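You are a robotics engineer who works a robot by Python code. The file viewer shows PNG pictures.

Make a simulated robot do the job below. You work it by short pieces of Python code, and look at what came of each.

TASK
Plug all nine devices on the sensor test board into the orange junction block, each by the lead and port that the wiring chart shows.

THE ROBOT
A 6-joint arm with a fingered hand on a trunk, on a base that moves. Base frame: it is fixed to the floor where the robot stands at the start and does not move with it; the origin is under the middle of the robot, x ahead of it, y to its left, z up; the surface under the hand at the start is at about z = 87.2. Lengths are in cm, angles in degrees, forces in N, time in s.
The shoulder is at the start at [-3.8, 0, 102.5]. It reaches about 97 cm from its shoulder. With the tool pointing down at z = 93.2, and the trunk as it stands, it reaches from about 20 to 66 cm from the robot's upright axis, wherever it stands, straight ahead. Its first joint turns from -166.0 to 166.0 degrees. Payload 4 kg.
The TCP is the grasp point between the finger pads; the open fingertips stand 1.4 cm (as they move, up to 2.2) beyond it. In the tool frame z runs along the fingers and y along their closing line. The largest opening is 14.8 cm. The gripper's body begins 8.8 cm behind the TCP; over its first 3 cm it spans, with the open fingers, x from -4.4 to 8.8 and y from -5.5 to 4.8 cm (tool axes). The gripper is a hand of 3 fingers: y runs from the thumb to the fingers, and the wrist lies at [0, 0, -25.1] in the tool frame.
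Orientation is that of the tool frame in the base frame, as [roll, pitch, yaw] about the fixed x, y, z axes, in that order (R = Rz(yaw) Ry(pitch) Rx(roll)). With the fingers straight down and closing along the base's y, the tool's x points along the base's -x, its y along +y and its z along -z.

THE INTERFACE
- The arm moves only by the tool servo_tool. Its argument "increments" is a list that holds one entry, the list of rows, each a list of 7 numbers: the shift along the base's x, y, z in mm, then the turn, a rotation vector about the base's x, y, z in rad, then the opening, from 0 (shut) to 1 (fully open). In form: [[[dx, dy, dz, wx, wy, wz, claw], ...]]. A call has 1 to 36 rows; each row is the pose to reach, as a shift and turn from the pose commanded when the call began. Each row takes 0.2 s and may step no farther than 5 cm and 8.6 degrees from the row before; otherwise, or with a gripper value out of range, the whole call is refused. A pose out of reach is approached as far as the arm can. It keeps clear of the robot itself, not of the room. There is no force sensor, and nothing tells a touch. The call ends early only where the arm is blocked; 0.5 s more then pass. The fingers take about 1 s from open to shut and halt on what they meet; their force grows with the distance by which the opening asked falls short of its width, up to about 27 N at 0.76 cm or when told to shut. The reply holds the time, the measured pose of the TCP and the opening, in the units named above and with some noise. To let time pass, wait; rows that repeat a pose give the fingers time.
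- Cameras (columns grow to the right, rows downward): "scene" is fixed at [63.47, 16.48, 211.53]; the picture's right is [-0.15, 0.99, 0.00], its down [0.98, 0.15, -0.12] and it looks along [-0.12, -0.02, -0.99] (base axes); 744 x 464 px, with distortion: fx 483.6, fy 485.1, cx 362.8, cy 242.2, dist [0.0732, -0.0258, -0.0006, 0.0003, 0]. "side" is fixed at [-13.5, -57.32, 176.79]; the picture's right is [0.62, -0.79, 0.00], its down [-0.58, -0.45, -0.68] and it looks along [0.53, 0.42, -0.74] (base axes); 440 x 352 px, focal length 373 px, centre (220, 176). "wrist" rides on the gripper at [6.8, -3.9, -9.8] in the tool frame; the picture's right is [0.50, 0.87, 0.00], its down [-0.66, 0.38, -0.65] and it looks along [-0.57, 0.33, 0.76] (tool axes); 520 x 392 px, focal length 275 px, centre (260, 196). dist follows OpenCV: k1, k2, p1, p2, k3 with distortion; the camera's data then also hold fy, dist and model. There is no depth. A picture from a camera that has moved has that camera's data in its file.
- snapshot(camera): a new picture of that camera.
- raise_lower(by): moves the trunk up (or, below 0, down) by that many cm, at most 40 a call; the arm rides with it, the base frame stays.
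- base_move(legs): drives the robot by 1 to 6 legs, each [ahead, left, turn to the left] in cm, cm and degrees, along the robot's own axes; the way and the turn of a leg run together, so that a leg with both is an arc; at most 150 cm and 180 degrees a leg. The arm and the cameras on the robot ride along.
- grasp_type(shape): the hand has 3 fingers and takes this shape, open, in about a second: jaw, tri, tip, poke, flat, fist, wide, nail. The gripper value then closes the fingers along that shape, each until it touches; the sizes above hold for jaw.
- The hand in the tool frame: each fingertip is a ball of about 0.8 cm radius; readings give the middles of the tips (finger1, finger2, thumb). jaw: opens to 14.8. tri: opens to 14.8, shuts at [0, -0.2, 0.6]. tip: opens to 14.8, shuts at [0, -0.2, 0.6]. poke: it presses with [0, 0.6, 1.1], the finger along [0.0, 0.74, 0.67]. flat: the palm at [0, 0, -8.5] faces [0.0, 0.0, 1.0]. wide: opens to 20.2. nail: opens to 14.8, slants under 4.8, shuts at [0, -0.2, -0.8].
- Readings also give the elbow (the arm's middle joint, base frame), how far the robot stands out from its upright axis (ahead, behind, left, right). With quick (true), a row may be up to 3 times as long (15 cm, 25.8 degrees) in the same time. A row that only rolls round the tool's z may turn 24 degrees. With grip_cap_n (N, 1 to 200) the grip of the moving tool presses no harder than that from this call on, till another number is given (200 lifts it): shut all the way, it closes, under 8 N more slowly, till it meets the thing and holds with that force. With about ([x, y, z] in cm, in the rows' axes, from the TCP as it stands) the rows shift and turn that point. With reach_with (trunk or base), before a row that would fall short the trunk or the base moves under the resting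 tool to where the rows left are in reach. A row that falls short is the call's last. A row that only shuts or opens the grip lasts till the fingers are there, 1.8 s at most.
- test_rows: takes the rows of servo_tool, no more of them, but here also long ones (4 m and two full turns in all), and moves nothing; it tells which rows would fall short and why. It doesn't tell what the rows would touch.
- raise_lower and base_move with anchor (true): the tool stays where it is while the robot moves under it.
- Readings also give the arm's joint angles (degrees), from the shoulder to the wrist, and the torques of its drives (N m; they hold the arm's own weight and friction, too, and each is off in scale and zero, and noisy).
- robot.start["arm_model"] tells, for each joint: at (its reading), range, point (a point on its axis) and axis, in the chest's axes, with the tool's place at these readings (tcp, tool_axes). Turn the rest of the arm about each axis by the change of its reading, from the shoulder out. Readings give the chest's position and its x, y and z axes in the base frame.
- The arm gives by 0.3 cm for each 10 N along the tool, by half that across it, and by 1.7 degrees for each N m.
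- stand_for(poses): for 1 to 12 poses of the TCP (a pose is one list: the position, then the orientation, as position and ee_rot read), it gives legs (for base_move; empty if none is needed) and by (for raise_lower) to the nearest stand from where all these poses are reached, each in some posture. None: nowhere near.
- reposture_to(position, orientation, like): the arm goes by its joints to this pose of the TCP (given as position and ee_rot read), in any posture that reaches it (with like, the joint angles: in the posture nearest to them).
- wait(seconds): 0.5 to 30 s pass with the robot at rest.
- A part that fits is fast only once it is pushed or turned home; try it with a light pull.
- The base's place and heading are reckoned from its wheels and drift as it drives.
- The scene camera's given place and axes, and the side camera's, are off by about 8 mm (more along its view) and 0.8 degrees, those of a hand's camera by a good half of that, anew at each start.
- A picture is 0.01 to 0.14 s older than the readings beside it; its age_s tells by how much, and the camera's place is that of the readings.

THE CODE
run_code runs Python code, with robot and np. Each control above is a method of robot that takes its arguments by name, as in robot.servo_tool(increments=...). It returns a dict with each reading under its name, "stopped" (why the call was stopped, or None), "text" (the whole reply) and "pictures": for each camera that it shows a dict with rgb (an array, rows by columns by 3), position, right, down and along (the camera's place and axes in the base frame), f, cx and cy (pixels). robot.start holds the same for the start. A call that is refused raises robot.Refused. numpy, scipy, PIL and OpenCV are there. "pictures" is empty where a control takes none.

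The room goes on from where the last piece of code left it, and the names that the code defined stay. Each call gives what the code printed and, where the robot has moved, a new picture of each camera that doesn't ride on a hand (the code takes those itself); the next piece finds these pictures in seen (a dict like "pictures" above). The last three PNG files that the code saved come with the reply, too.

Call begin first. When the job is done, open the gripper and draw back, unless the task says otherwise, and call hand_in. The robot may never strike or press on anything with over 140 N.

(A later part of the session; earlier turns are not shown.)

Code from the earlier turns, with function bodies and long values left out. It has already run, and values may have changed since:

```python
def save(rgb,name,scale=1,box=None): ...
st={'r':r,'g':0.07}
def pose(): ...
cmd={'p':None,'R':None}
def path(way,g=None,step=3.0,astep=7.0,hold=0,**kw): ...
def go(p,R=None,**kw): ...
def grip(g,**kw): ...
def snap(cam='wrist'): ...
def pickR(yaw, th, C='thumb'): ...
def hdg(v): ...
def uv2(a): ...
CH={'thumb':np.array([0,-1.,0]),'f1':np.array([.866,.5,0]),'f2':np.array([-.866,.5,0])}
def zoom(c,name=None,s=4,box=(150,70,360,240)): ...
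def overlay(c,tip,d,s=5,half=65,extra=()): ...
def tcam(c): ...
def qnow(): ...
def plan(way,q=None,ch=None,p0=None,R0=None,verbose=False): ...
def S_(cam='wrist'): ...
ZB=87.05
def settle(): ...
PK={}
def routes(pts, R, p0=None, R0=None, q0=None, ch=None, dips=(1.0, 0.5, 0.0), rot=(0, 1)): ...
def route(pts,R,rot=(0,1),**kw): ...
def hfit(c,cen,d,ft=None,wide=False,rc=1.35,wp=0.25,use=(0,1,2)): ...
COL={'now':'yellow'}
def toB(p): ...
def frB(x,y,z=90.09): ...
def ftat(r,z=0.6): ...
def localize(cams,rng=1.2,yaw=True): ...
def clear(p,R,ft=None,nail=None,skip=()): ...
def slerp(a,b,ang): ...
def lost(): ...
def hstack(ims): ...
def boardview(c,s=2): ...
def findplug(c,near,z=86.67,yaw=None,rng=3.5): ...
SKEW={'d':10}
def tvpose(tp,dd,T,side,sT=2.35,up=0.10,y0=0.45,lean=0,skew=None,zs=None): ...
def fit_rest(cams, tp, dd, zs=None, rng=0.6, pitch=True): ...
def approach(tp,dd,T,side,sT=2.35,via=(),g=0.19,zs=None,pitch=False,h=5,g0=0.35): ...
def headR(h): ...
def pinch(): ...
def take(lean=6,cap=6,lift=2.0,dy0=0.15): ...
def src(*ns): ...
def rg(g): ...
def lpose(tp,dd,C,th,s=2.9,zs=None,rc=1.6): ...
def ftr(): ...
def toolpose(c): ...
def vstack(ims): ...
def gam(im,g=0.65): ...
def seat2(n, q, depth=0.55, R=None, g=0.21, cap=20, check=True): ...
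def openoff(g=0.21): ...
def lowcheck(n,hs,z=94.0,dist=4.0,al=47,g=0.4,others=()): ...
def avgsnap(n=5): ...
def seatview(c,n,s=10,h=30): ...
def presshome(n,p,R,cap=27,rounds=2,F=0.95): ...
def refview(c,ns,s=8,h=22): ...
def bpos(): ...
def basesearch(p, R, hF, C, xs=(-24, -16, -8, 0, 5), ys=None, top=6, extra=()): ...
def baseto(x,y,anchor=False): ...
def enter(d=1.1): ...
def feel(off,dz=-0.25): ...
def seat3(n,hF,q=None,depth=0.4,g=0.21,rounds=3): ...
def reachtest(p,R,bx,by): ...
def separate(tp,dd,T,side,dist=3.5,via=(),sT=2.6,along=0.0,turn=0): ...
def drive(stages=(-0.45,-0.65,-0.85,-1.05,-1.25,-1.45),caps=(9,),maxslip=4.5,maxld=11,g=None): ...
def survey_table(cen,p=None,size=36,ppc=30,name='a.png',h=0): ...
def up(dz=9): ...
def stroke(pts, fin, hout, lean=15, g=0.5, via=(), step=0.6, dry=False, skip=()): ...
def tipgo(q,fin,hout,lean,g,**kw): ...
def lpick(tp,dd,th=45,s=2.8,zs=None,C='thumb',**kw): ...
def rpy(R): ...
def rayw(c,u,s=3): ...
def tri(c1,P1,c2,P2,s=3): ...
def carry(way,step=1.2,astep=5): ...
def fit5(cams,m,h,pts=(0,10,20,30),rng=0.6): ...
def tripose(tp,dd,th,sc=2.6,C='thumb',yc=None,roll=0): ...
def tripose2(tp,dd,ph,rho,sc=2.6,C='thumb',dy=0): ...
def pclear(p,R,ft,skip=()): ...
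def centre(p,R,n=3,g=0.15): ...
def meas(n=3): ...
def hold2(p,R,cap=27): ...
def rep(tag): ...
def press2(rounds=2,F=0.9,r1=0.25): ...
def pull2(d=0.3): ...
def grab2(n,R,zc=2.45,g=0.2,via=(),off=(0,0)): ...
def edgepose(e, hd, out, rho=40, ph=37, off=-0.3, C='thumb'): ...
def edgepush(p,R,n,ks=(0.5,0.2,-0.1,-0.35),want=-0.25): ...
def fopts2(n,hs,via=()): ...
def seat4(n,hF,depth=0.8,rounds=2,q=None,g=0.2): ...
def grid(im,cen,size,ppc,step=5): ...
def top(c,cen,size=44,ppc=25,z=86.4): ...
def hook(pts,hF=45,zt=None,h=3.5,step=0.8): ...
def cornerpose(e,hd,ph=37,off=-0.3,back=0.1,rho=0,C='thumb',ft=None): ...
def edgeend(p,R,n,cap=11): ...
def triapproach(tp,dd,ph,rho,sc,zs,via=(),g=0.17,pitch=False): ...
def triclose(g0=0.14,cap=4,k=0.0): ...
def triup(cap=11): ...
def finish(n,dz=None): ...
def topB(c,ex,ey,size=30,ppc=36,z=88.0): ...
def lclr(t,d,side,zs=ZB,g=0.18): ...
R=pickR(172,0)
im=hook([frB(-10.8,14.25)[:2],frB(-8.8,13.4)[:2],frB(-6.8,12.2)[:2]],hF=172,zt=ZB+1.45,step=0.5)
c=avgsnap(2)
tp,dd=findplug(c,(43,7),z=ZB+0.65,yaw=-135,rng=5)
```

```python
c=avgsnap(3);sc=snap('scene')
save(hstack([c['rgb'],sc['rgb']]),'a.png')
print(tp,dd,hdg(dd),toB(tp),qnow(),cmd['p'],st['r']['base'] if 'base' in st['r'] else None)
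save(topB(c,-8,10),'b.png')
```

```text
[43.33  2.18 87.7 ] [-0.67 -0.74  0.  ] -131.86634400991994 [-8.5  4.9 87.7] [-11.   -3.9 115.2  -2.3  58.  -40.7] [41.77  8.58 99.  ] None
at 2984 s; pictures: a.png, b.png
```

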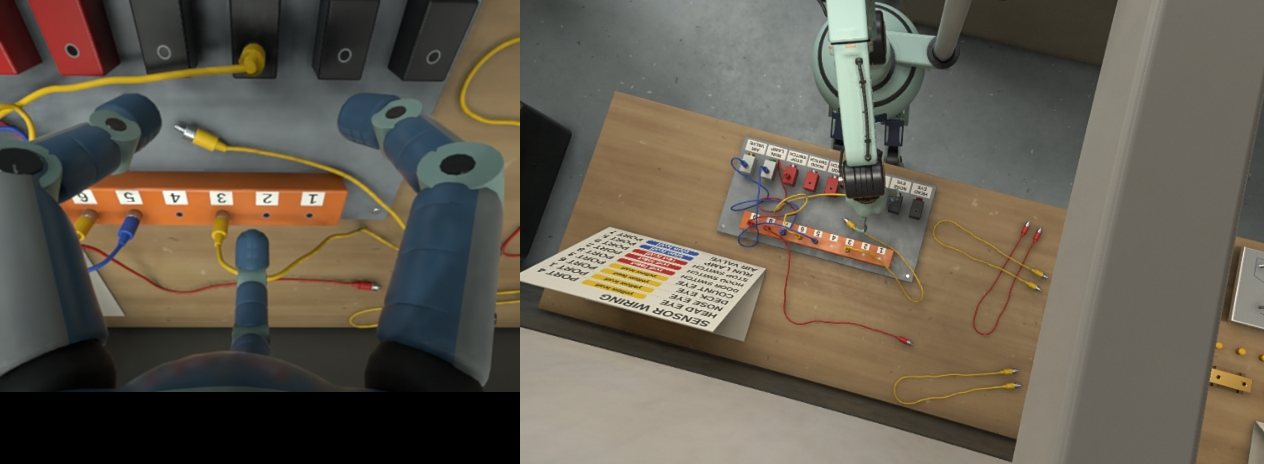

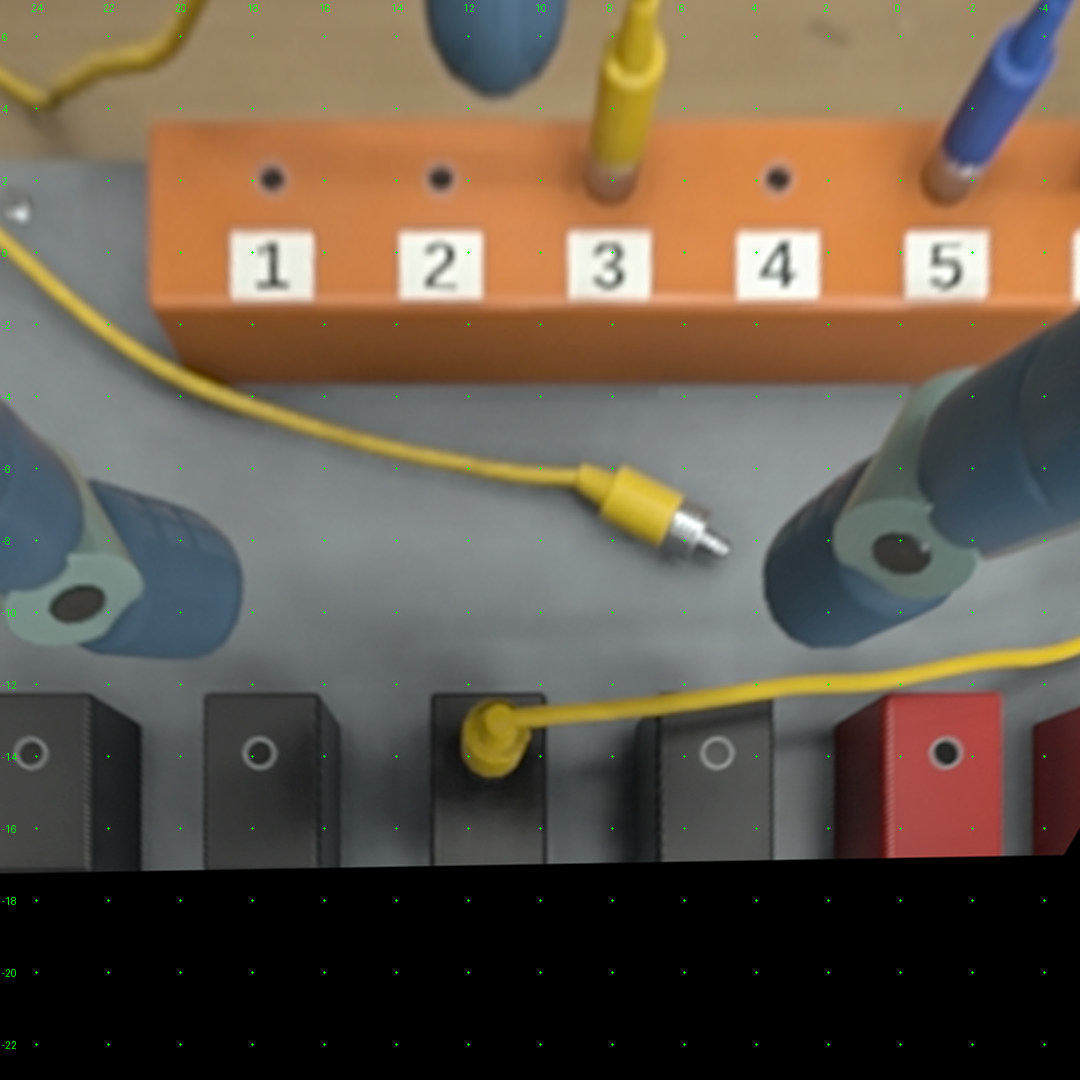

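```python
COL['now']='yellow'
tp,dd=findplug(c,tp-2.4*dd,z=87.7,yaw=hdg(dd))
print(SKEW)
for T in ('thumb','f1','f2'):
    p,R=tvpose(tp,dd,T,+1,2.3,zs=ZB);w,Q,d=routes([p+[0,0,5]],R)
    print(T,clear(p+[0,0,.15],R,ftat(rg(0.18)),skip=('table','board')),(round(d),Q[-1].round()) if w else Q)
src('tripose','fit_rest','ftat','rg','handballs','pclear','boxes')
```

```text
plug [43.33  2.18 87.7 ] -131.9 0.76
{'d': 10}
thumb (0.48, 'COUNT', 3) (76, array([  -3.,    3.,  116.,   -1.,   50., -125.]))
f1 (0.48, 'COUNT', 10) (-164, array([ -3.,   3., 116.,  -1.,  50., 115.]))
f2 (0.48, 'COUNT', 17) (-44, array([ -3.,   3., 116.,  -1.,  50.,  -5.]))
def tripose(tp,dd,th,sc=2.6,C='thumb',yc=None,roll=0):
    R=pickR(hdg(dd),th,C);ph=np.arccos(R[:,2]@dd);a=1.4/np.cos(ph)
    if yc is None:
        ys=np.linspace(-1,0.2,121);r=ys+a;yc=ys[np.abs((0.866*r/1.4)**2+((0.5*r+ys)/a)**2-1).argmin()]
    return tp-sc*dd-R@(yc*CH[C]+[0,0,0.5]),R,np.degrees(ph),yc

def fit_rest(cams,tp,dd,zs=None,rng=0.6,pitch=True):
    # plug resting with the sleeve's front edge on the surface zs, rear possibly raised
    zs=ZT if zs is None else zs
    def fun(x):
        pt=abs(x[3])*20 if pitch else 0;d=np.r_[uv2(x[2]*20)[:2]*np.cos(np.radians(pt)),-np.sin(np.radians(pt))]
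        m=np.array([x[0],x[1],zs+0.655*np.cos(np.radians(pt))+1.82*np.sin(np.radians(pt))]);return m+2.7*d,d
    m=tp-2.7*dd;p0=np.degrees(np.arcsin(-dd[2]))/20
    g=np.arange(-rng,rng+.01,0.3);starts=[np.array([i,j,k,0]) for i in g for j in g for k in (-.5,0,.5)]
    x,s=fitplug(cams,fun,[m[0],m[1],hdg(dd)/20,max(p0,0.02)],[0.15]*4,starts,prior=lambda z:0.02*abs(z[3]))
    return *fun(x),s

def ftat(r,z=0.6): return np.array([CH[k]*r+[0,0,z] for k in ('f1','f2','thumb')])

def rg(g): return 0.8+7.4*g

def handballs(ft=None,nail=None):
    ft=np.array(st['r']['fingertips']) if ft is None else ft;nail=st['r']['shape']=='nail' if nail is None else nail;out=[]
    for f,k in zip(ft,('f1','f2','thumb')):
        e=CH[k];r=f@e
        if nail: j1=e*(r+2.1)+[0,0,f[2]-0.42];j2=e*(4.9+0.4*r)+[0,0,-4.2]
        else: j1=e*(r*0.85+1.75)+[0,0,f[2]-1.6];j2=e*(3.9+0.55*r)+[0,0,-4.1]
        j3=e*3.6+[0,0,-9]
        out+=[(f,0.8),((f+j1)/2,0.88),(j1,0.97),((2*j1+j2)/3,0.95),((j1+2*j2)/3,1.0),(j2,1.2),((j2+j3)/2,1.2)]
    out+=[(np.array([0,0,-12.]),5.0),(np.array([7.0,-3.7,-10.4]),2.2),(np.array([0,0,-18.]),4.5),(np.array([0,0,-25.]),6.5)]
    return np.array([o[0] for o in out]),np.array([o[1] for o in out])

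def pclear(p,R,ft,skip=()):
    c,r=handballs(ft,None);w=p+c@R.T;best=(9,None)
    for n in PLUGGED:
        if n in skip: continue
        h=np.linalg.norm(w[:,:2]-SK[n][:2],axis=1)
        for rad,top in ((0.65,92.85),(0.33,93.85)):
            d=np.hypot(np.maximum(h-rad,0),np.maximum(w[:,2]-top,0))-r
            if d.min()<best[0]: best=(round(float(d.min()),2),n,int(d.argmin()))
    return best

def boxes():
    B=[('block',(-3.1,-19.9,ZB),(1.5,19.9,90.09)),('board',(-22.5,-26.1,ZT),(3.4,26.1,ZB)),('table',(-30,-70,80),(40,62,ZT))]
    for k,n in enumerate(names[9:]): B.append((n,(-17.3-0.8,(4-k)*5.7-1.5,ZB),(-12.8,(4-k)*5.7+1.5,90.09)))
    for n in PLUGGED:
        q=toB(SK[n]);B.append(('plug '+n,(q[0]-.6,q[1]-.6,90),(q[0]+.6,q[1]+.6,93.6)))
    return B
at 2984 s; pictures: none, as the robot has not moved
```

```python
im=approach(tp,dd,'f2',+1,sT=2.3,g=0.18,zs=ZB,g0=0.3)
save(hstack([im,PK['low']['rgb']]),'a.png')
```

```text
5cm [43.63  2.07 87.7 ] -125.6 -0.0 0.8
2.0 [43.77  1.92 87.7 ] -123.2 -0.0 0.71 off [ 0.04 -0.1   0.  ] (0.2, 'block', 10)
0.4 [43.46  2.18 87.7 ] -124.1 -0.0 0.71 off [-0.27  0.25  0.  ] (0.49, 'COUNT', 17)
0.4 [43.26  2.34 87.7 ] -127.9 -0.0 0.78 off [-0.06  0.09  0.  ] (0.32, 'COUNT', 17)
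at 2992 s; pictures: scene, side, a.png
```

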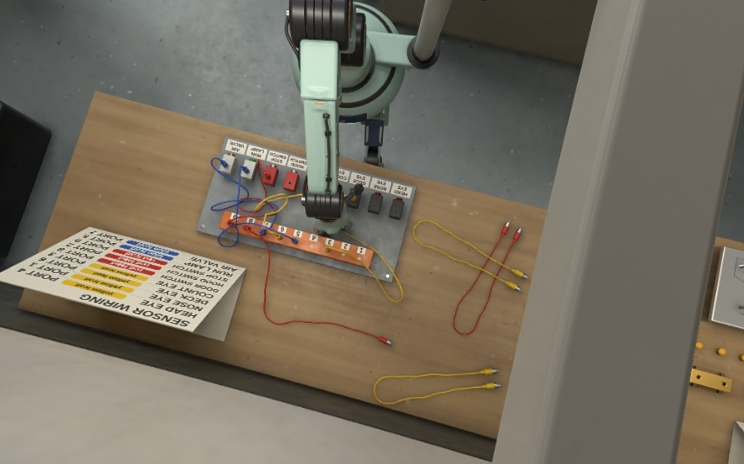

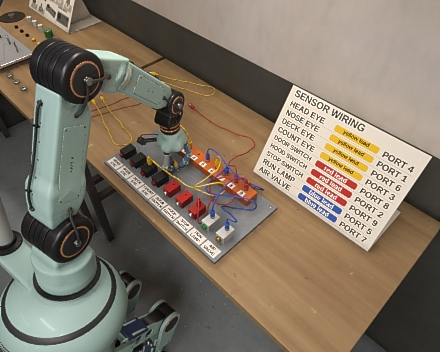

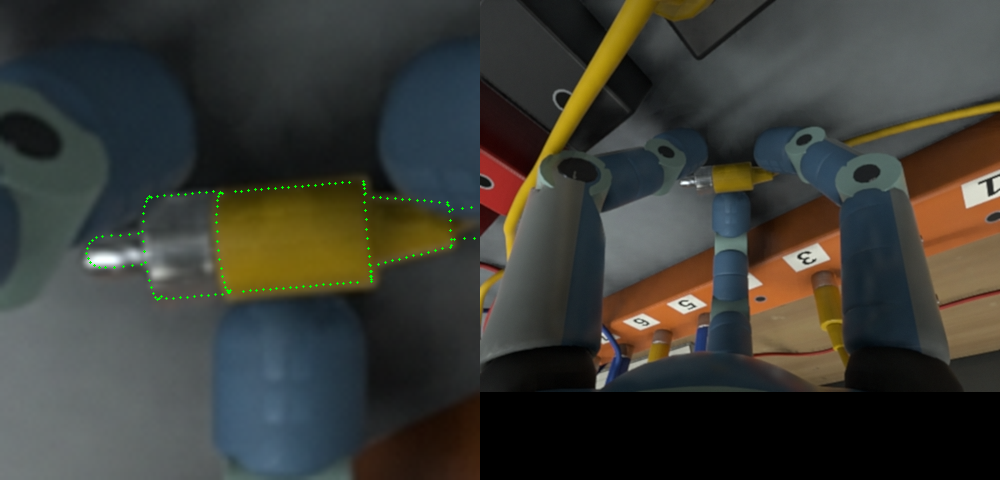

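```python
c=S_();tp,dd,s=fit_rest([c],PK['tp'],PK['dd'],ZB,0.6,False);p2,R2=tvpose(tp,dd,'f2',1,2.3,zs=ZB);print(tp,hdg(dd),s,p2-PK['p']);PK.update(tp=tp,dd=dd,p=p2,R=R2)
im=take();save(hstack([im,PK['c']['rgb']]),'a.png')
```

```text
[43.26  2.34 87.7 ] -127.97113387606812 0.7723982309030315 [ 0.01 -0.    0.  ]
press 0.34 0.61 cap2 [ 1.39  0.79 -1.45  0.78 -0.09 -1.66] cap [ 1.28  0.71 -1.47  0.88 -0.03 -1.26]
hfit tip [-2.76 -1.14 -0.11] dir [-0.82 -0.48 -0.31] phi 108.1 score 0.40 dist [1.32 1.07 1.5 ] s [4.16 2.11 2.34]
U-T offset -0.23 (T 2.11 U 2.34 L 4.16) pinch s 2.23 off 0.15 gap 2.56
at 3000 s; pictures: scene, side, a.png
```

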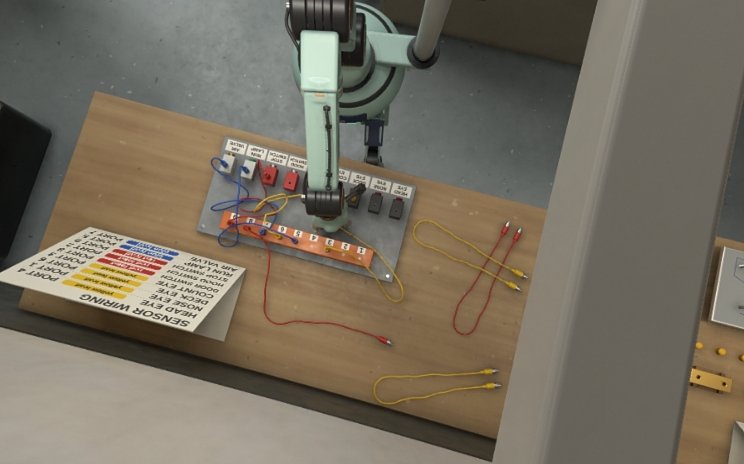

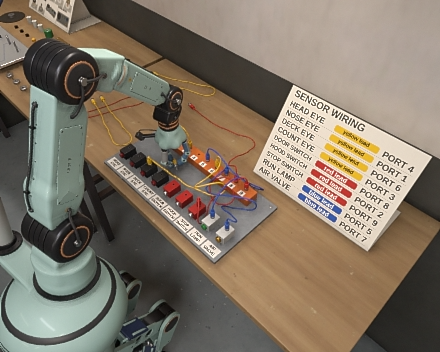

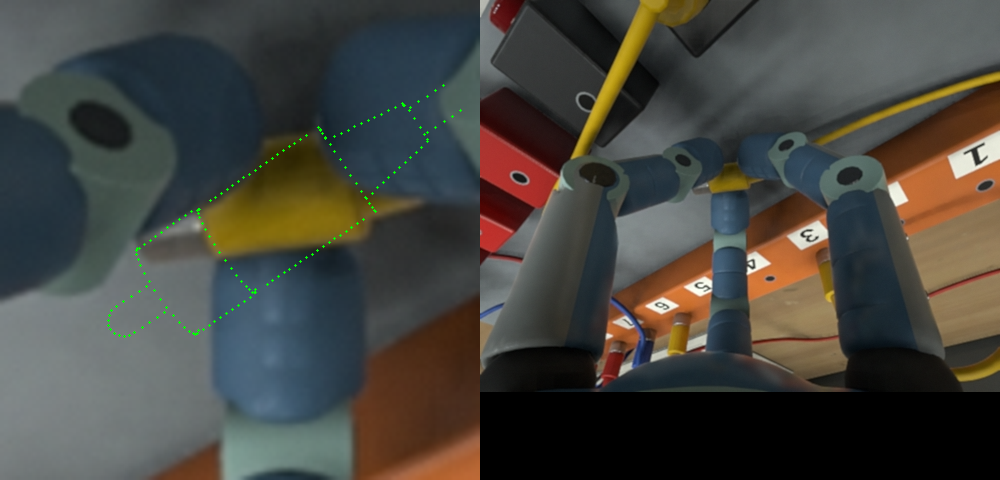

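```python
c=avgsnap(3);R=PK['R'];p=PK['p']-R@(0.15*CH['f2'])
t0=R.T@(PK['tp']-p);d0=R.T@PK['dd'];print(t0,d0)
im=hfit(c,t0-2.4*d0,d0,rc=1.33,wide=False,wp=0.05);print(pinch())
k=tcam(c);i0=overlay(k,t0,d0,s=4,half=60)
save(hstack([gam(im),gam(i0),gam(zoom(c,s=5,box=(200,130,300,226)))]),'a.png')
```

```text
[-2.   -1.46  0.7 ] [-0.64 -0.77  0.  ]
hfit tip [-2.24 -1.9   1.04] dir [-0.67 -0.74  0.06] phi 86.8 score 0.64 dist [1.26 1.37 1.33] s [4.07 2.51 1.98]
(np.float64(2.248423714562511), np.float64(0.4882875133627131), np.float64(2.562537804599183))
at 3000 s; pictures: a.png
```

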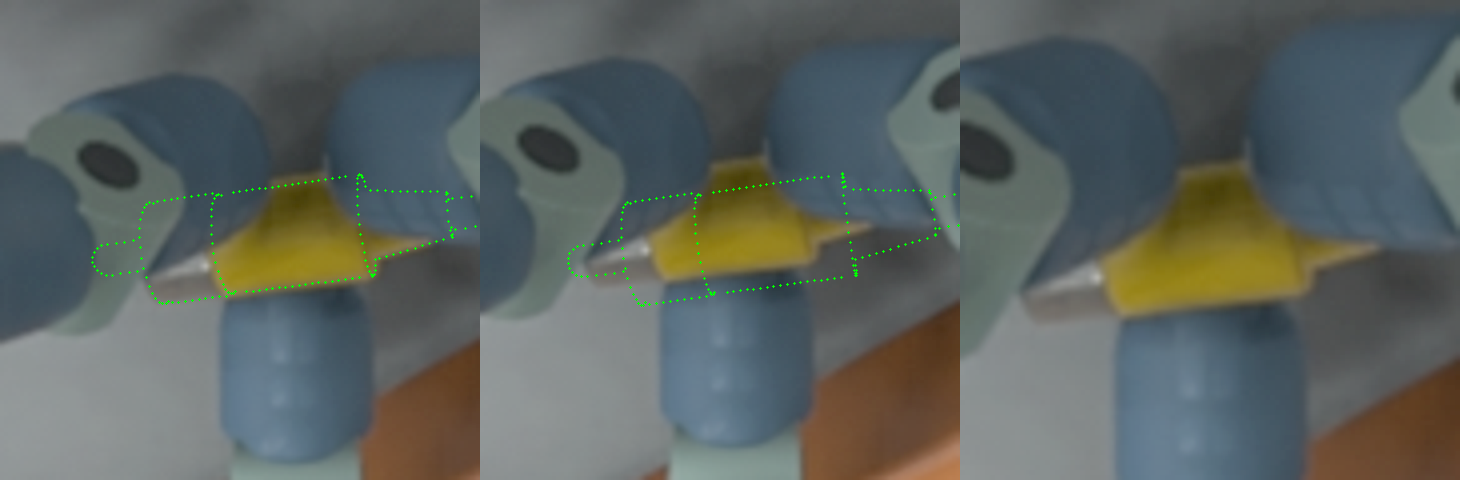

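```python
def laypose(e,hd,s=2.8):
    R=headR(hd);m=PK['htp']-s*PK['hd'];f=PK['htp']-0.9*PK['hd']
    p=np.array(e,float)-R@m;low=min((R@m)[2],(R@f)[2]);p[2]=e[2]+0.65-low
    return p,R
def lfit(c=None):
    c=S_() if c is None else c
    if lost(): raise RuntimeError('plug lost')
    return gam(hfit(c,PK['htp']-2.4*PK['hd'],PK['hd'],rc=1.33,wide=False,wp=0.05))
eN=frB(-12.8,18.6)
p,R=laypose(eN,-140);print(p,clear(p,R,skip=('NOSE',)))
R0=cmd['R'];print(toB(cmd['p']))
way=[(frB(-7.2,10,91.5),R0),(frB(-8,16,92.3),slerp(R0,R,0.5) if False else R0),(p+[0,0,1.2],R)]
print(plan(way)[0],[clear(*w) for w in way])
path(way[:2],step=0.8,astep=3);i1=lfit();path(way[2:],step=0.8,astep=3,hold=1);c=S_();i2=lfit(c)
save(hstack([i1,i2,c['rgb']]),'a.png')
```

```text
[40.96 16.75 91.73] (0.88, 'HEAD', 0)
[-7.93  7.43 90.4 ]
None [(1.94, 'block', 8), (2.72, 'plug DECK', 18), (1.64, 'NOSE', 14)]
hfit tip [-2.25 -1.97  1.14] dir [-0.65 -0.76  0.05] phi 87.0 score 0.65 dist [1.35 1.29 1.36] s [4.11 2.59 2.02]
hfit tip [-2.35 -1.9   1.22] dir [-0.67 -0.74  0.05] phi 87.0 score 0.62 dist [1.35 1.26 1.46] s [4.15 2.57 2.08]
at 3004 s; pictures: scene, side, a.png
```

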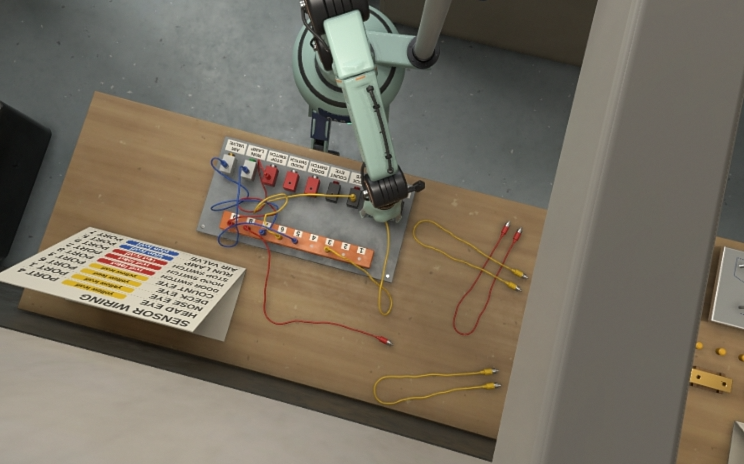

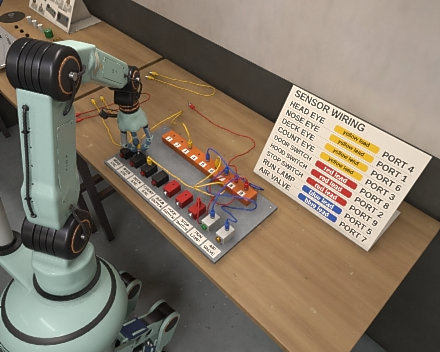

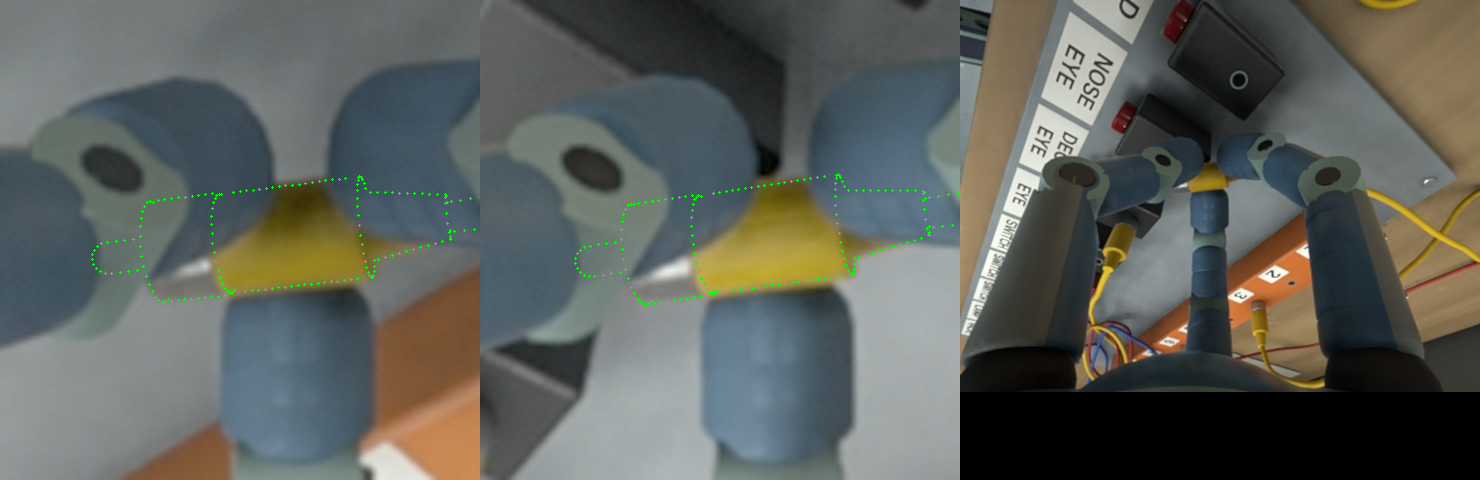

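```python
c=S_();localize([c],0.7,yaw=False);eN=frB(-12.8,18.6)
PK['htp']=np.array([-2.24,-1.9,1.04]);PK['hd']=np.array([-0.67,-0.74,0.05]);PK['hd']/=np.linalg.norm(PK['hd'])
p,R=laypose(eN,-153,2.85);print(p,clear(p,R))
go(p+[0,0,0.8],R,step=0.5,astep=3,hold=1);c1=S_();print(ftr())
go(p-[0,0,0.1],R,step=0.25,hold=2);c2=S_();print(pose()[0]-cmd['p'],ftr())
save(vstack([hstack([boardview(c1,2)]),hstack([gam(zoom(k,s=4,box=(190,110,320,240))) for k in (c1,c2)])]),'a.png')
```

```text
board shift [-0.13  0.05] yaw 0.00 n 3 res med 0.03 max 0.61
[40.88 16.79 91.73] (0.32, 'NOSE', 7)
[1.36 1.69 1.26]
[-0.05  0.36  0.05] [1.36 1.75 1.26]
at 3007 s; pictures: scene, side, a.png
```

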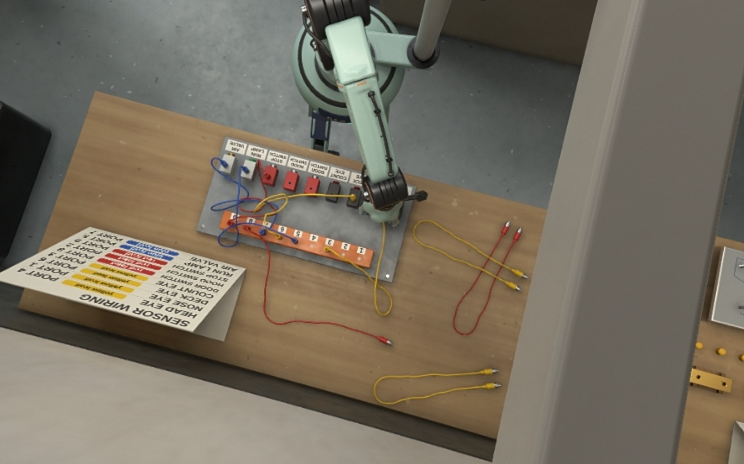

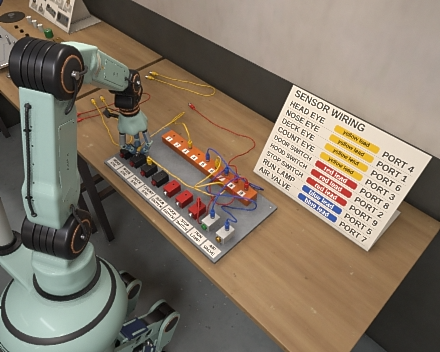

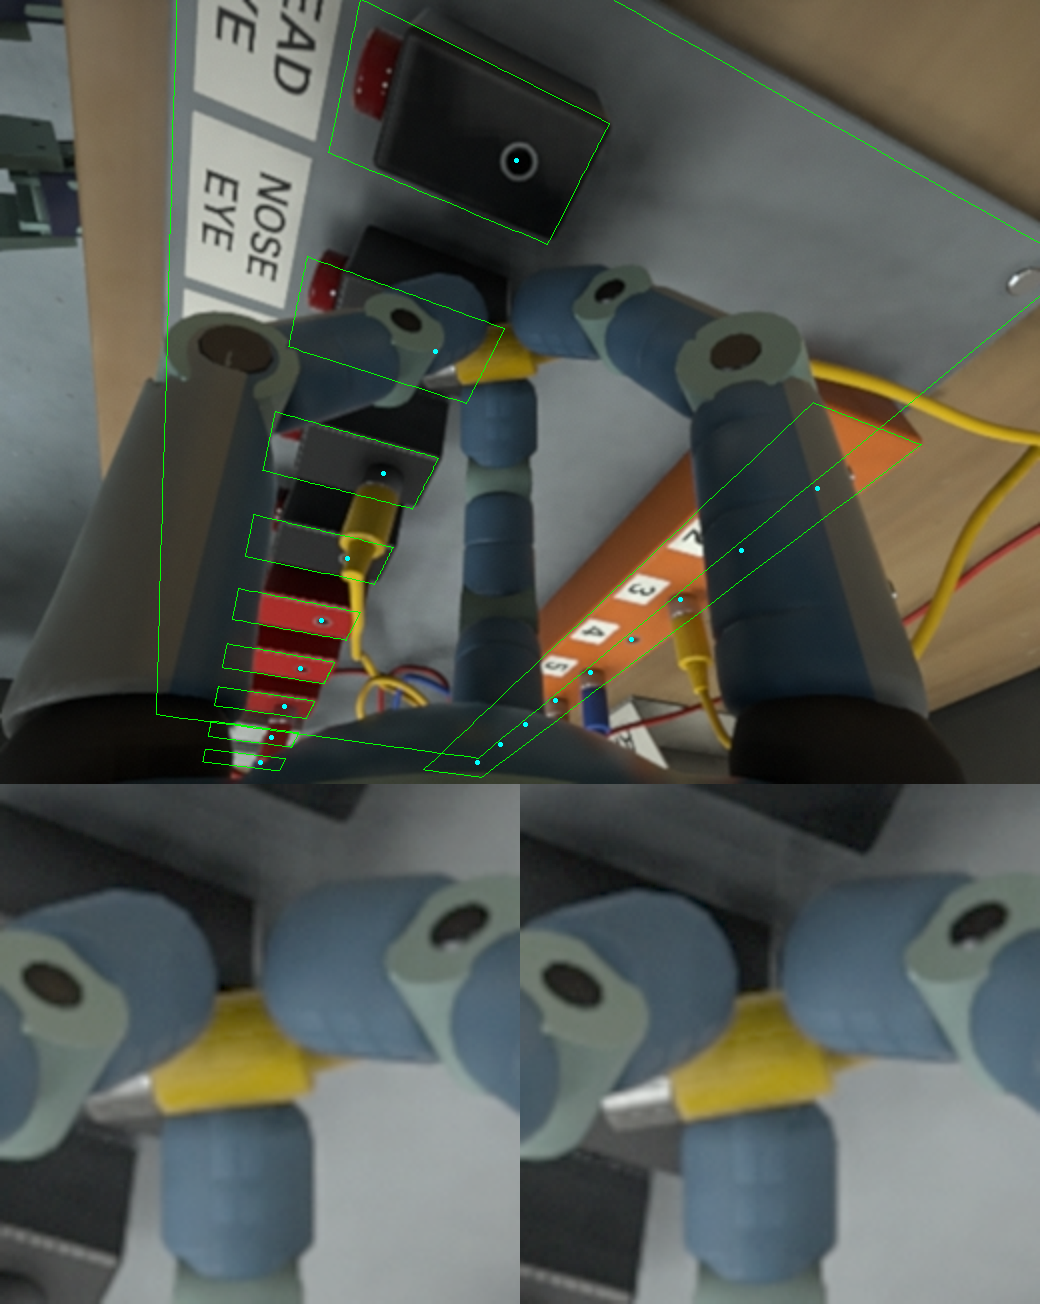

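```python
def layinfo(e):
    E=[]
    for i in range(4): c=S_();E.append(pose()[0]-cmd['p'])
    er=np.mean(E,0);P_=cmd['p']+er;R=pose()[1];t=P_+R@PK['htp'];d=R@PK['hd'];v=e-t;s=-(v@d);lat=np.cross(d,v)[2]
    print('err',er,'corner at s %.2f lateral %.2f (left +) axis z %.2f'%(s,lat,(t-s*d)[2]));return er,c
er,c=layinfo(eN)
```

```text
err [-0.05  0.36  0.05] corner at s 2.71 lateral 0.34 (left +) axis z 90.78
at 3007 s; pictures: none, as the robot has not moved
```

```python
p2=p-[er[0],er[1],0]*np.array([1,1,0])*0.9
go(cmd['p']+[0,0,0.4],step=0.25);go(p2+[0,0,0.3],R,step=0.2,hold=1);go(p2-[0,0,0.15],R,step=0.2,hold=2);er,c=layinfo(eN)
```

```text
err [-0.1   0.2   0.08] corner at s 2.92 lateral -0.08 (left +) axis z 90.77
at 3010 s; pictures: scene, side
```

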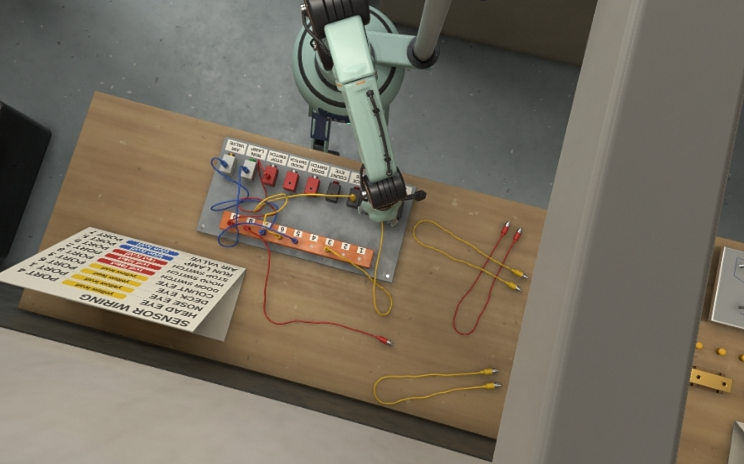

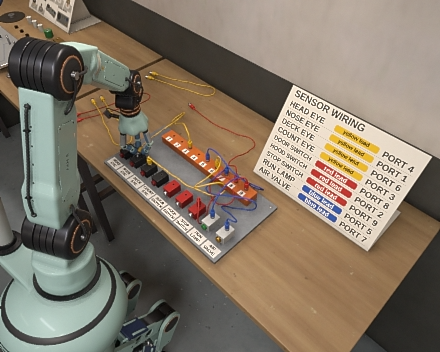

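```python
ims=[]
for g in (0.11,0.15,0.2):
    grip(g);c=S_();ims.append(gam(zoom(c,s=4,box=(190,110,320,240))));print(ftr())
save(hstack(ims),'a.png');save(boardview(c,2),'b.png')
```

```text
[1.33 1.79 1.3 ]
[1.42 1.73 1.63]
[1.73 1.9  1.85]
at 3013 s; pictures: scene, side, a.png, b.png
```

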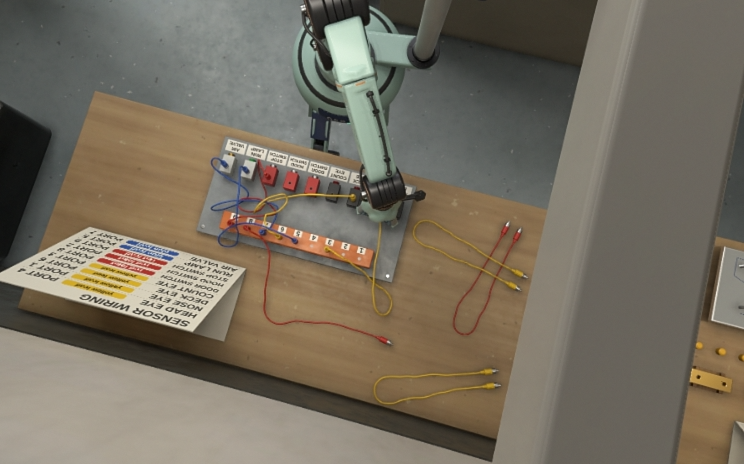

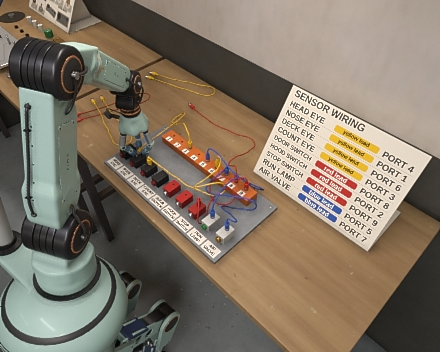

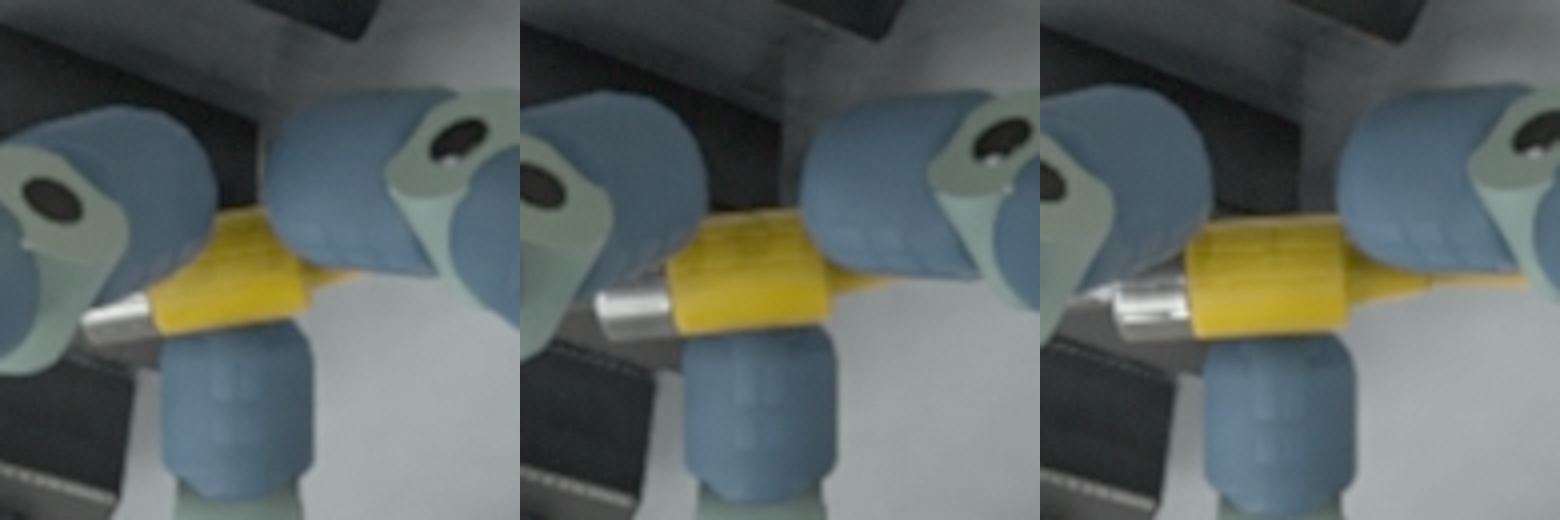

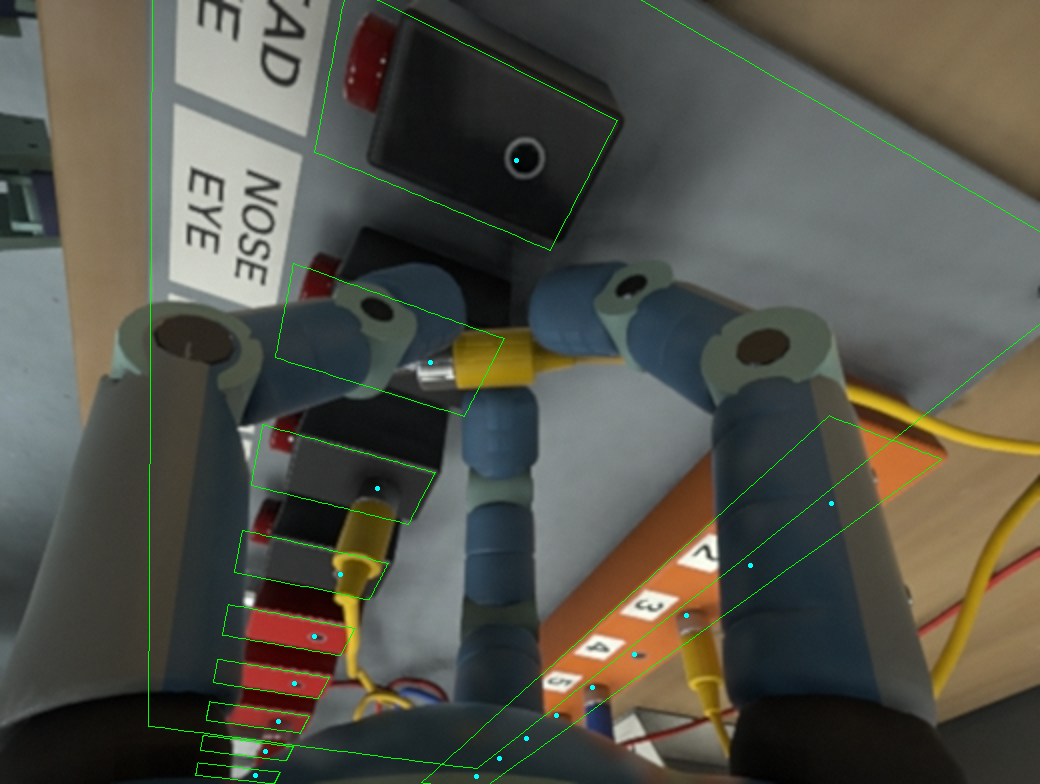

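```python
ims=[]
for g in (0.24,0.28):
    grip(g);c=S_();ims.append(gam(zoom(c,s=4,box=(190,110,320,240))));print(ftr())
save(hstack(ims),'a.png')
R=pose()[1];t=pose()[0]+R@PK['htp'];d=R@PK['hd']
tp,dd,s=fit_rest([c],t,d,90.09,0.6,False);print(toB(tp),hdg(dd),s);v=eN-tp;print('corner s %.2f lat %.2f'%(-(v@dd),np.cross(dd,v)[2]))
save(overlay(c,tp,dd,s=4,half=60),'b.png')
```

```text
[2.04 2.34 2.3 ]
[2.89 2.93 2.74]
[-15.57  16.91  90.75] -167.6823353877004 0.833245203708977
corner s 3.19 lat -0.59
at 3015 s; pictures: scene, side, a.png, b.png
```

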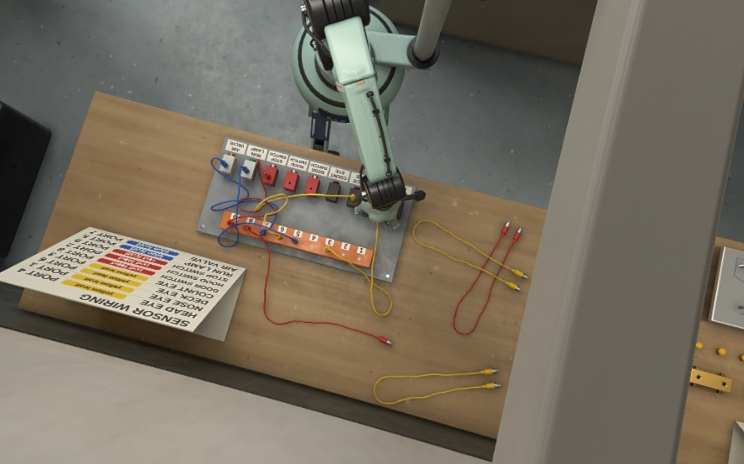

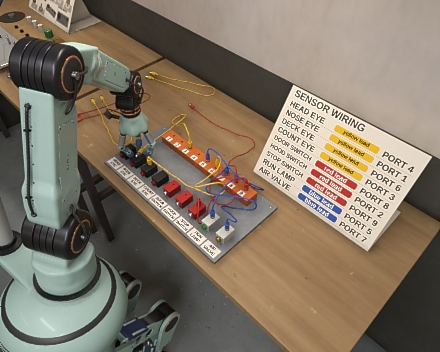

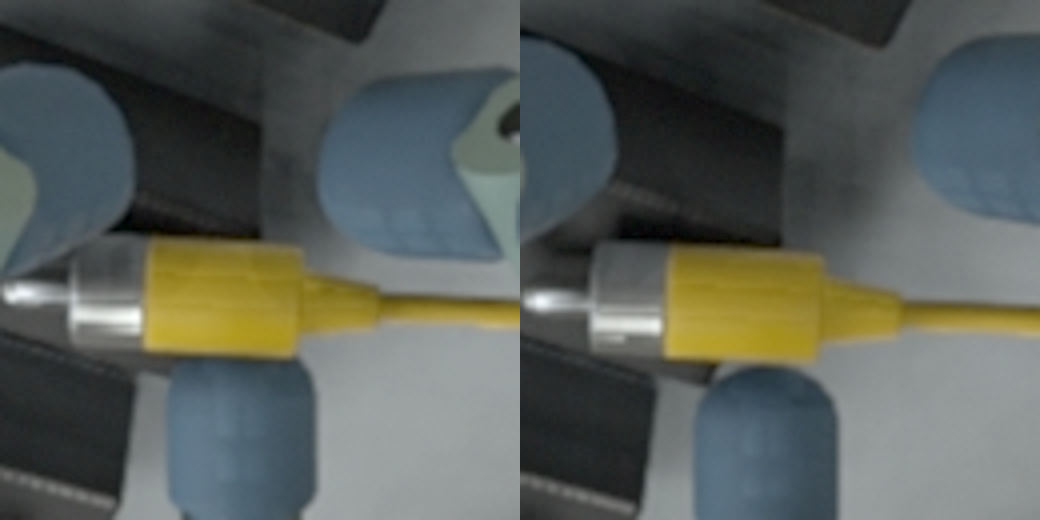

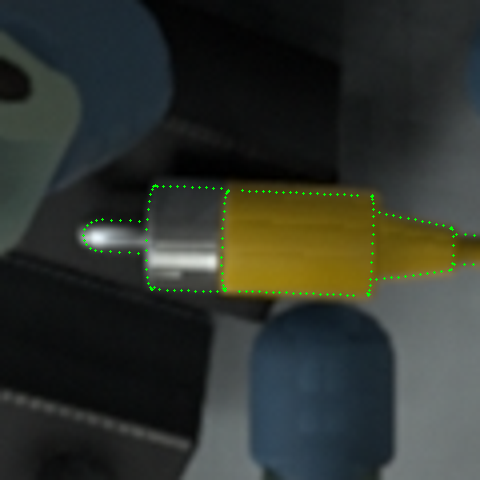

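```python
c1=S_();go(cmd['p']+[0,0,3.5],step=1,hold=1);settle();c2=S_();localize([c2],0.7,yaw=False)
tp,dd=fit5([c1,c2],tp-2.7*dd,hdg(dd),pts=(0,5,10));print(toB(tp))
def triscan(tp,dd,phs=(30,34,38),scs=(2.7,2.85,3.0),rhos=(-30,-20,-10,0,10,20,30),skip=()):
    for ph in phs:
        for sc in scs:
            print(ph,sc,[(r,min(clear(*tripose2(tp,dd,ph,r,sc),ftat(1.35),skip=skip)[0],clear(*tripose2(tp,dd,ph,r,sc),ftat(rg(0.15)),skip=skip)[0])) for r in rhos])
triscan(tp,dd)
save(hstack([overlay(c2,tp,dd,s=4,half=60),c2['rgb']]),'a.png')
```

```text
board shift [0.02 0.06] yaw 0.00 n 5 res med 0.03 max 0.45
fit5 [37.95 15.53 91.14] hdg -170.5 pitch -2.8 sc 0.81 mid z 91.01
[-15.69  17.21  91.14]
30 2.7 [(-30, -0.76), (-20, -0.7), (-10, -0.56), (0, -0.38), (10, -0.27), (20, -0.44), (30, -0.6)]
30 2.85 [(-30, -0.62), (-20, -0.56), (-10, -0.46), (0, -0.3), (10, -0.23), (20, -0.39), (30, -0.56)]
30 3.0 [(-30, -0.48), (-20, -0.42), (-10, -0.33), (0, -0.2), (10, -0.19), (20, -0.35), (30, -0.51)]
34 2.7 [(-30, -0.74), (-20, -0.67), (-10, -0.51), (0, -0.32), (10, -0.24), (20, -0.41), (30, -0.57)]
34 2.85 [(-30, -0.6), (-20, -0.54), (-10, -0.42), (0, -0.25), (10, -0.2), (20, -0.37), (30, -0.53)]
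34 3.0 [(-30, -0.46), (-20, -0.4), (-10, -0.3), (0, -0.16), (10, -0.16), (20, -0.32), (30, -0.48)]
38 2.7 [(-30, -0.74), (-20, -0.63), (-10, -0.45), (0, -0.26), (10, -0.24), (20, -0.38), (30, -0.54)]
38 2.85 [(-30, -0.6), (-20, -0.52), (-10, -0.37), (0, -0.2), (10, -0.16), (20, -0.33), (30, -0.5)]
38 3.0 [(-30, -0.45), (-20, -0.38), (-10, -0.27), (0, -0.11), (10, -0.12), (20, -0.29), (30, -0.45)]
at 3017 s; pictures: scene, side, a.png
```

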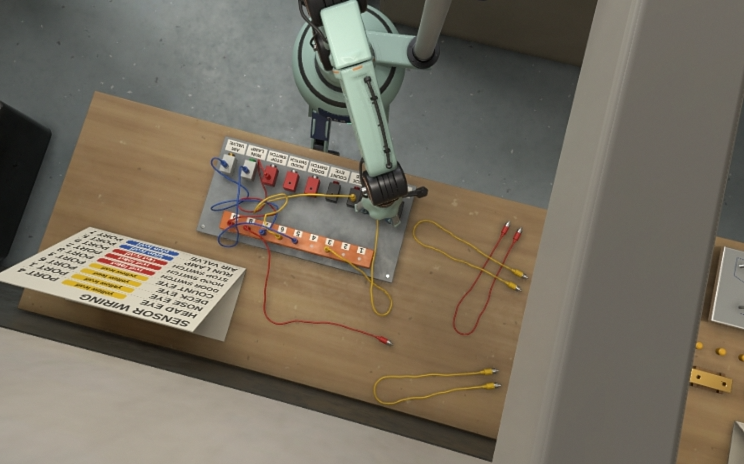

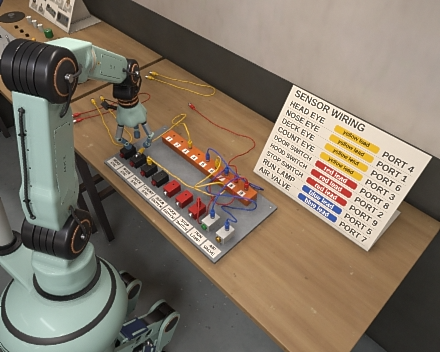

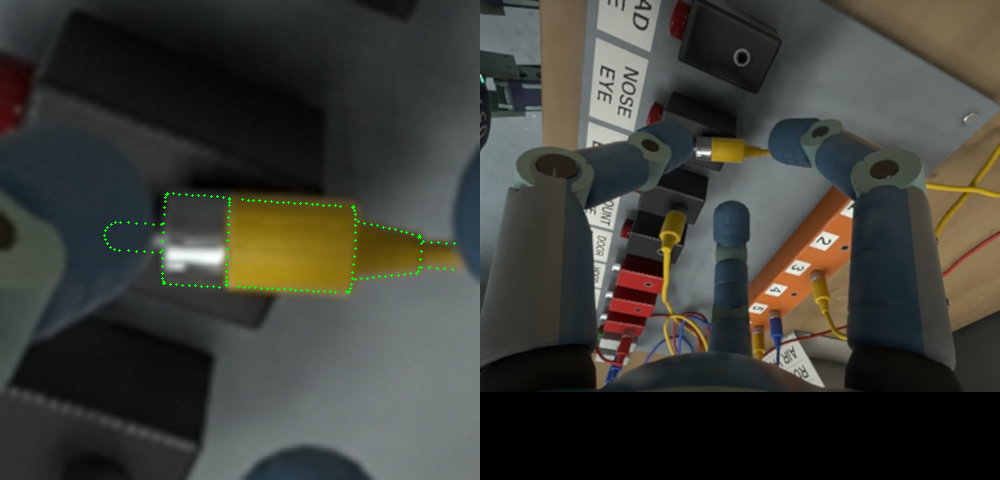

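```python
tp,dd,s=fit_rest([c1,c2],tp,dd,90.09,0.6,False);print(toB(tp),hdg(dd),s)
for k in (c1,c2):
    t_,d_,s=fit_rest([k],tp,dd,90.09,0.6,False);print(toB(t_),hdg(d_),s)
triscan(tp,dd,phs=(34,40,46),scs=(3.0,3.15),rhos=(-10,0,5,10,15,20))
p,R=tripose2(tp,dd,34,5,3.0);ft=p+ftat(1.35)@R.T;print([toB(f) for f in ft],(tp-ft)@dd)
```

```text
[-15.59  16.91  90.75] -167.83122972181516 0.7827589039298085
[-15.58  16.85  90.75] -167.65720196750274 0.8358145538203047
[-15.67  17.18  90.75] -171.55180279006586 0.7813860691333229
34 3.0 [(-10, -0.22), (0, -0.24), (5, -0.3), (10, -0.36), (15, -0.42), (20, -0.49)]
34 3.15 [(-10, -0.08), (0, -0.19), (5, -0.25), (10, -0.31), (15, -0.37), (20, -0.43)]
40 3.0 [(-10, -0.22), (0, -0.2), (5, -0.28), (10, -0.34), (15, -0.4), (20, -0.46)]
40 3.15 [(-10, -0.08), (0, -0.16), (5, -0.23), (10, -0.29), (15, -0.35), (20, -0.41)]
46 3.0 [(-10, -0.25), (0, -0.15), (5, -0.23), (10, -0.31), (15, -0.38), (20, -0.44)]
46 3.15 [(-10, -0.12), (0, -0.11), (5, -0.19), (10, -0.26), (15, -0.33), (20, -0.39)]
[array([-12.99,  19.09,  90.17]), array([-12.17,  16.91,  90.37]), array([-13.69,  17.74,  91.94])] [3.2  3.2  2.07]
at 3017 s; pictures: none, as the robot has not moved
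```

```python
for s0 in (2.7,2.85):
  for lat in (0.0,-0.15,-0.3):
    d=uv2(-167);t=eN+s0*d-lat*np.cross([0,0,1.],d);t[2]=90.75
    best=max((min(clear(*tripose2(t,d,34,r,sc),ftat(1.35))[0],clear(*tripose2(t,d,34,r,sc),ftat(rg(0.15)))[0]),r,sc) for r in range(-30,31,5) for sc in (2.85,))
    print(s0,lat,toB(t),best)
v=eN-tp;print('now corner s %.2f lat %.2f'%(-(v@dd),np.cross(dd,v)[2]))
```

```text
2.7 0.0 [-15.32  17.55  90.75] (-0.01, 30, 2.85)
2.7 -0.15 [-15.26  17.41  90.75] (-0.04, 20, 2.85)
2.7 -0.3 [-15.21  17.27  90.75] (-0.0, -15, 2.85)
2.85 0.0 [-15.46  17.49  90.75] (-0.07, 30, 2.85)
2.85 -0.15 [-15.4   17.35  90.75] (-0.09, 20, 2.85)
2.85 -0.3 [-15.35  17.21  90.75] (-0.13, 15, 2.85)
now corner s 3.18 lat -0.54
at 3017 s; pictures: none, as the robot has not moved
```

```python
p,R=tripose2(tp,dd,36,-10,3.0);via=[cmd['p']+[1,0,4]]
w,Q,d=routes(via+[p+[0,0,4]],R);print(d,Q[-1] if w else Q)
im=triapproach(tp,dd,36,-10,3.0,90.09,via);save(im,'a.png')
```

```text
32.43148099203739 [-15.6   35.94  76.76   6.77 110.66  -1.78]
4 [38.32 15.36 90.75] -167.5 -0.0 0.64 off [0.3  0.16 0.  ] (0.09, 'HEAD', 1) (0.06, 'NOSE', 7)
1.8 [38.09 15.21 90.75] -168.0 -0.0 0.82 off [-0.22 -0.18  0.  ] (0.13, 'HEAD', 1) (-0.13, 'NOSE', 7)
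0.8 [38.2  15.23 90.75] -168.0 -0.0 0.82 off [0.1  0.02 0.  ] (0.15, 'HEAD', 1) (-0.05, 'NOSE', 0)
at 3025 s; pictures: scene, side, a.png
```

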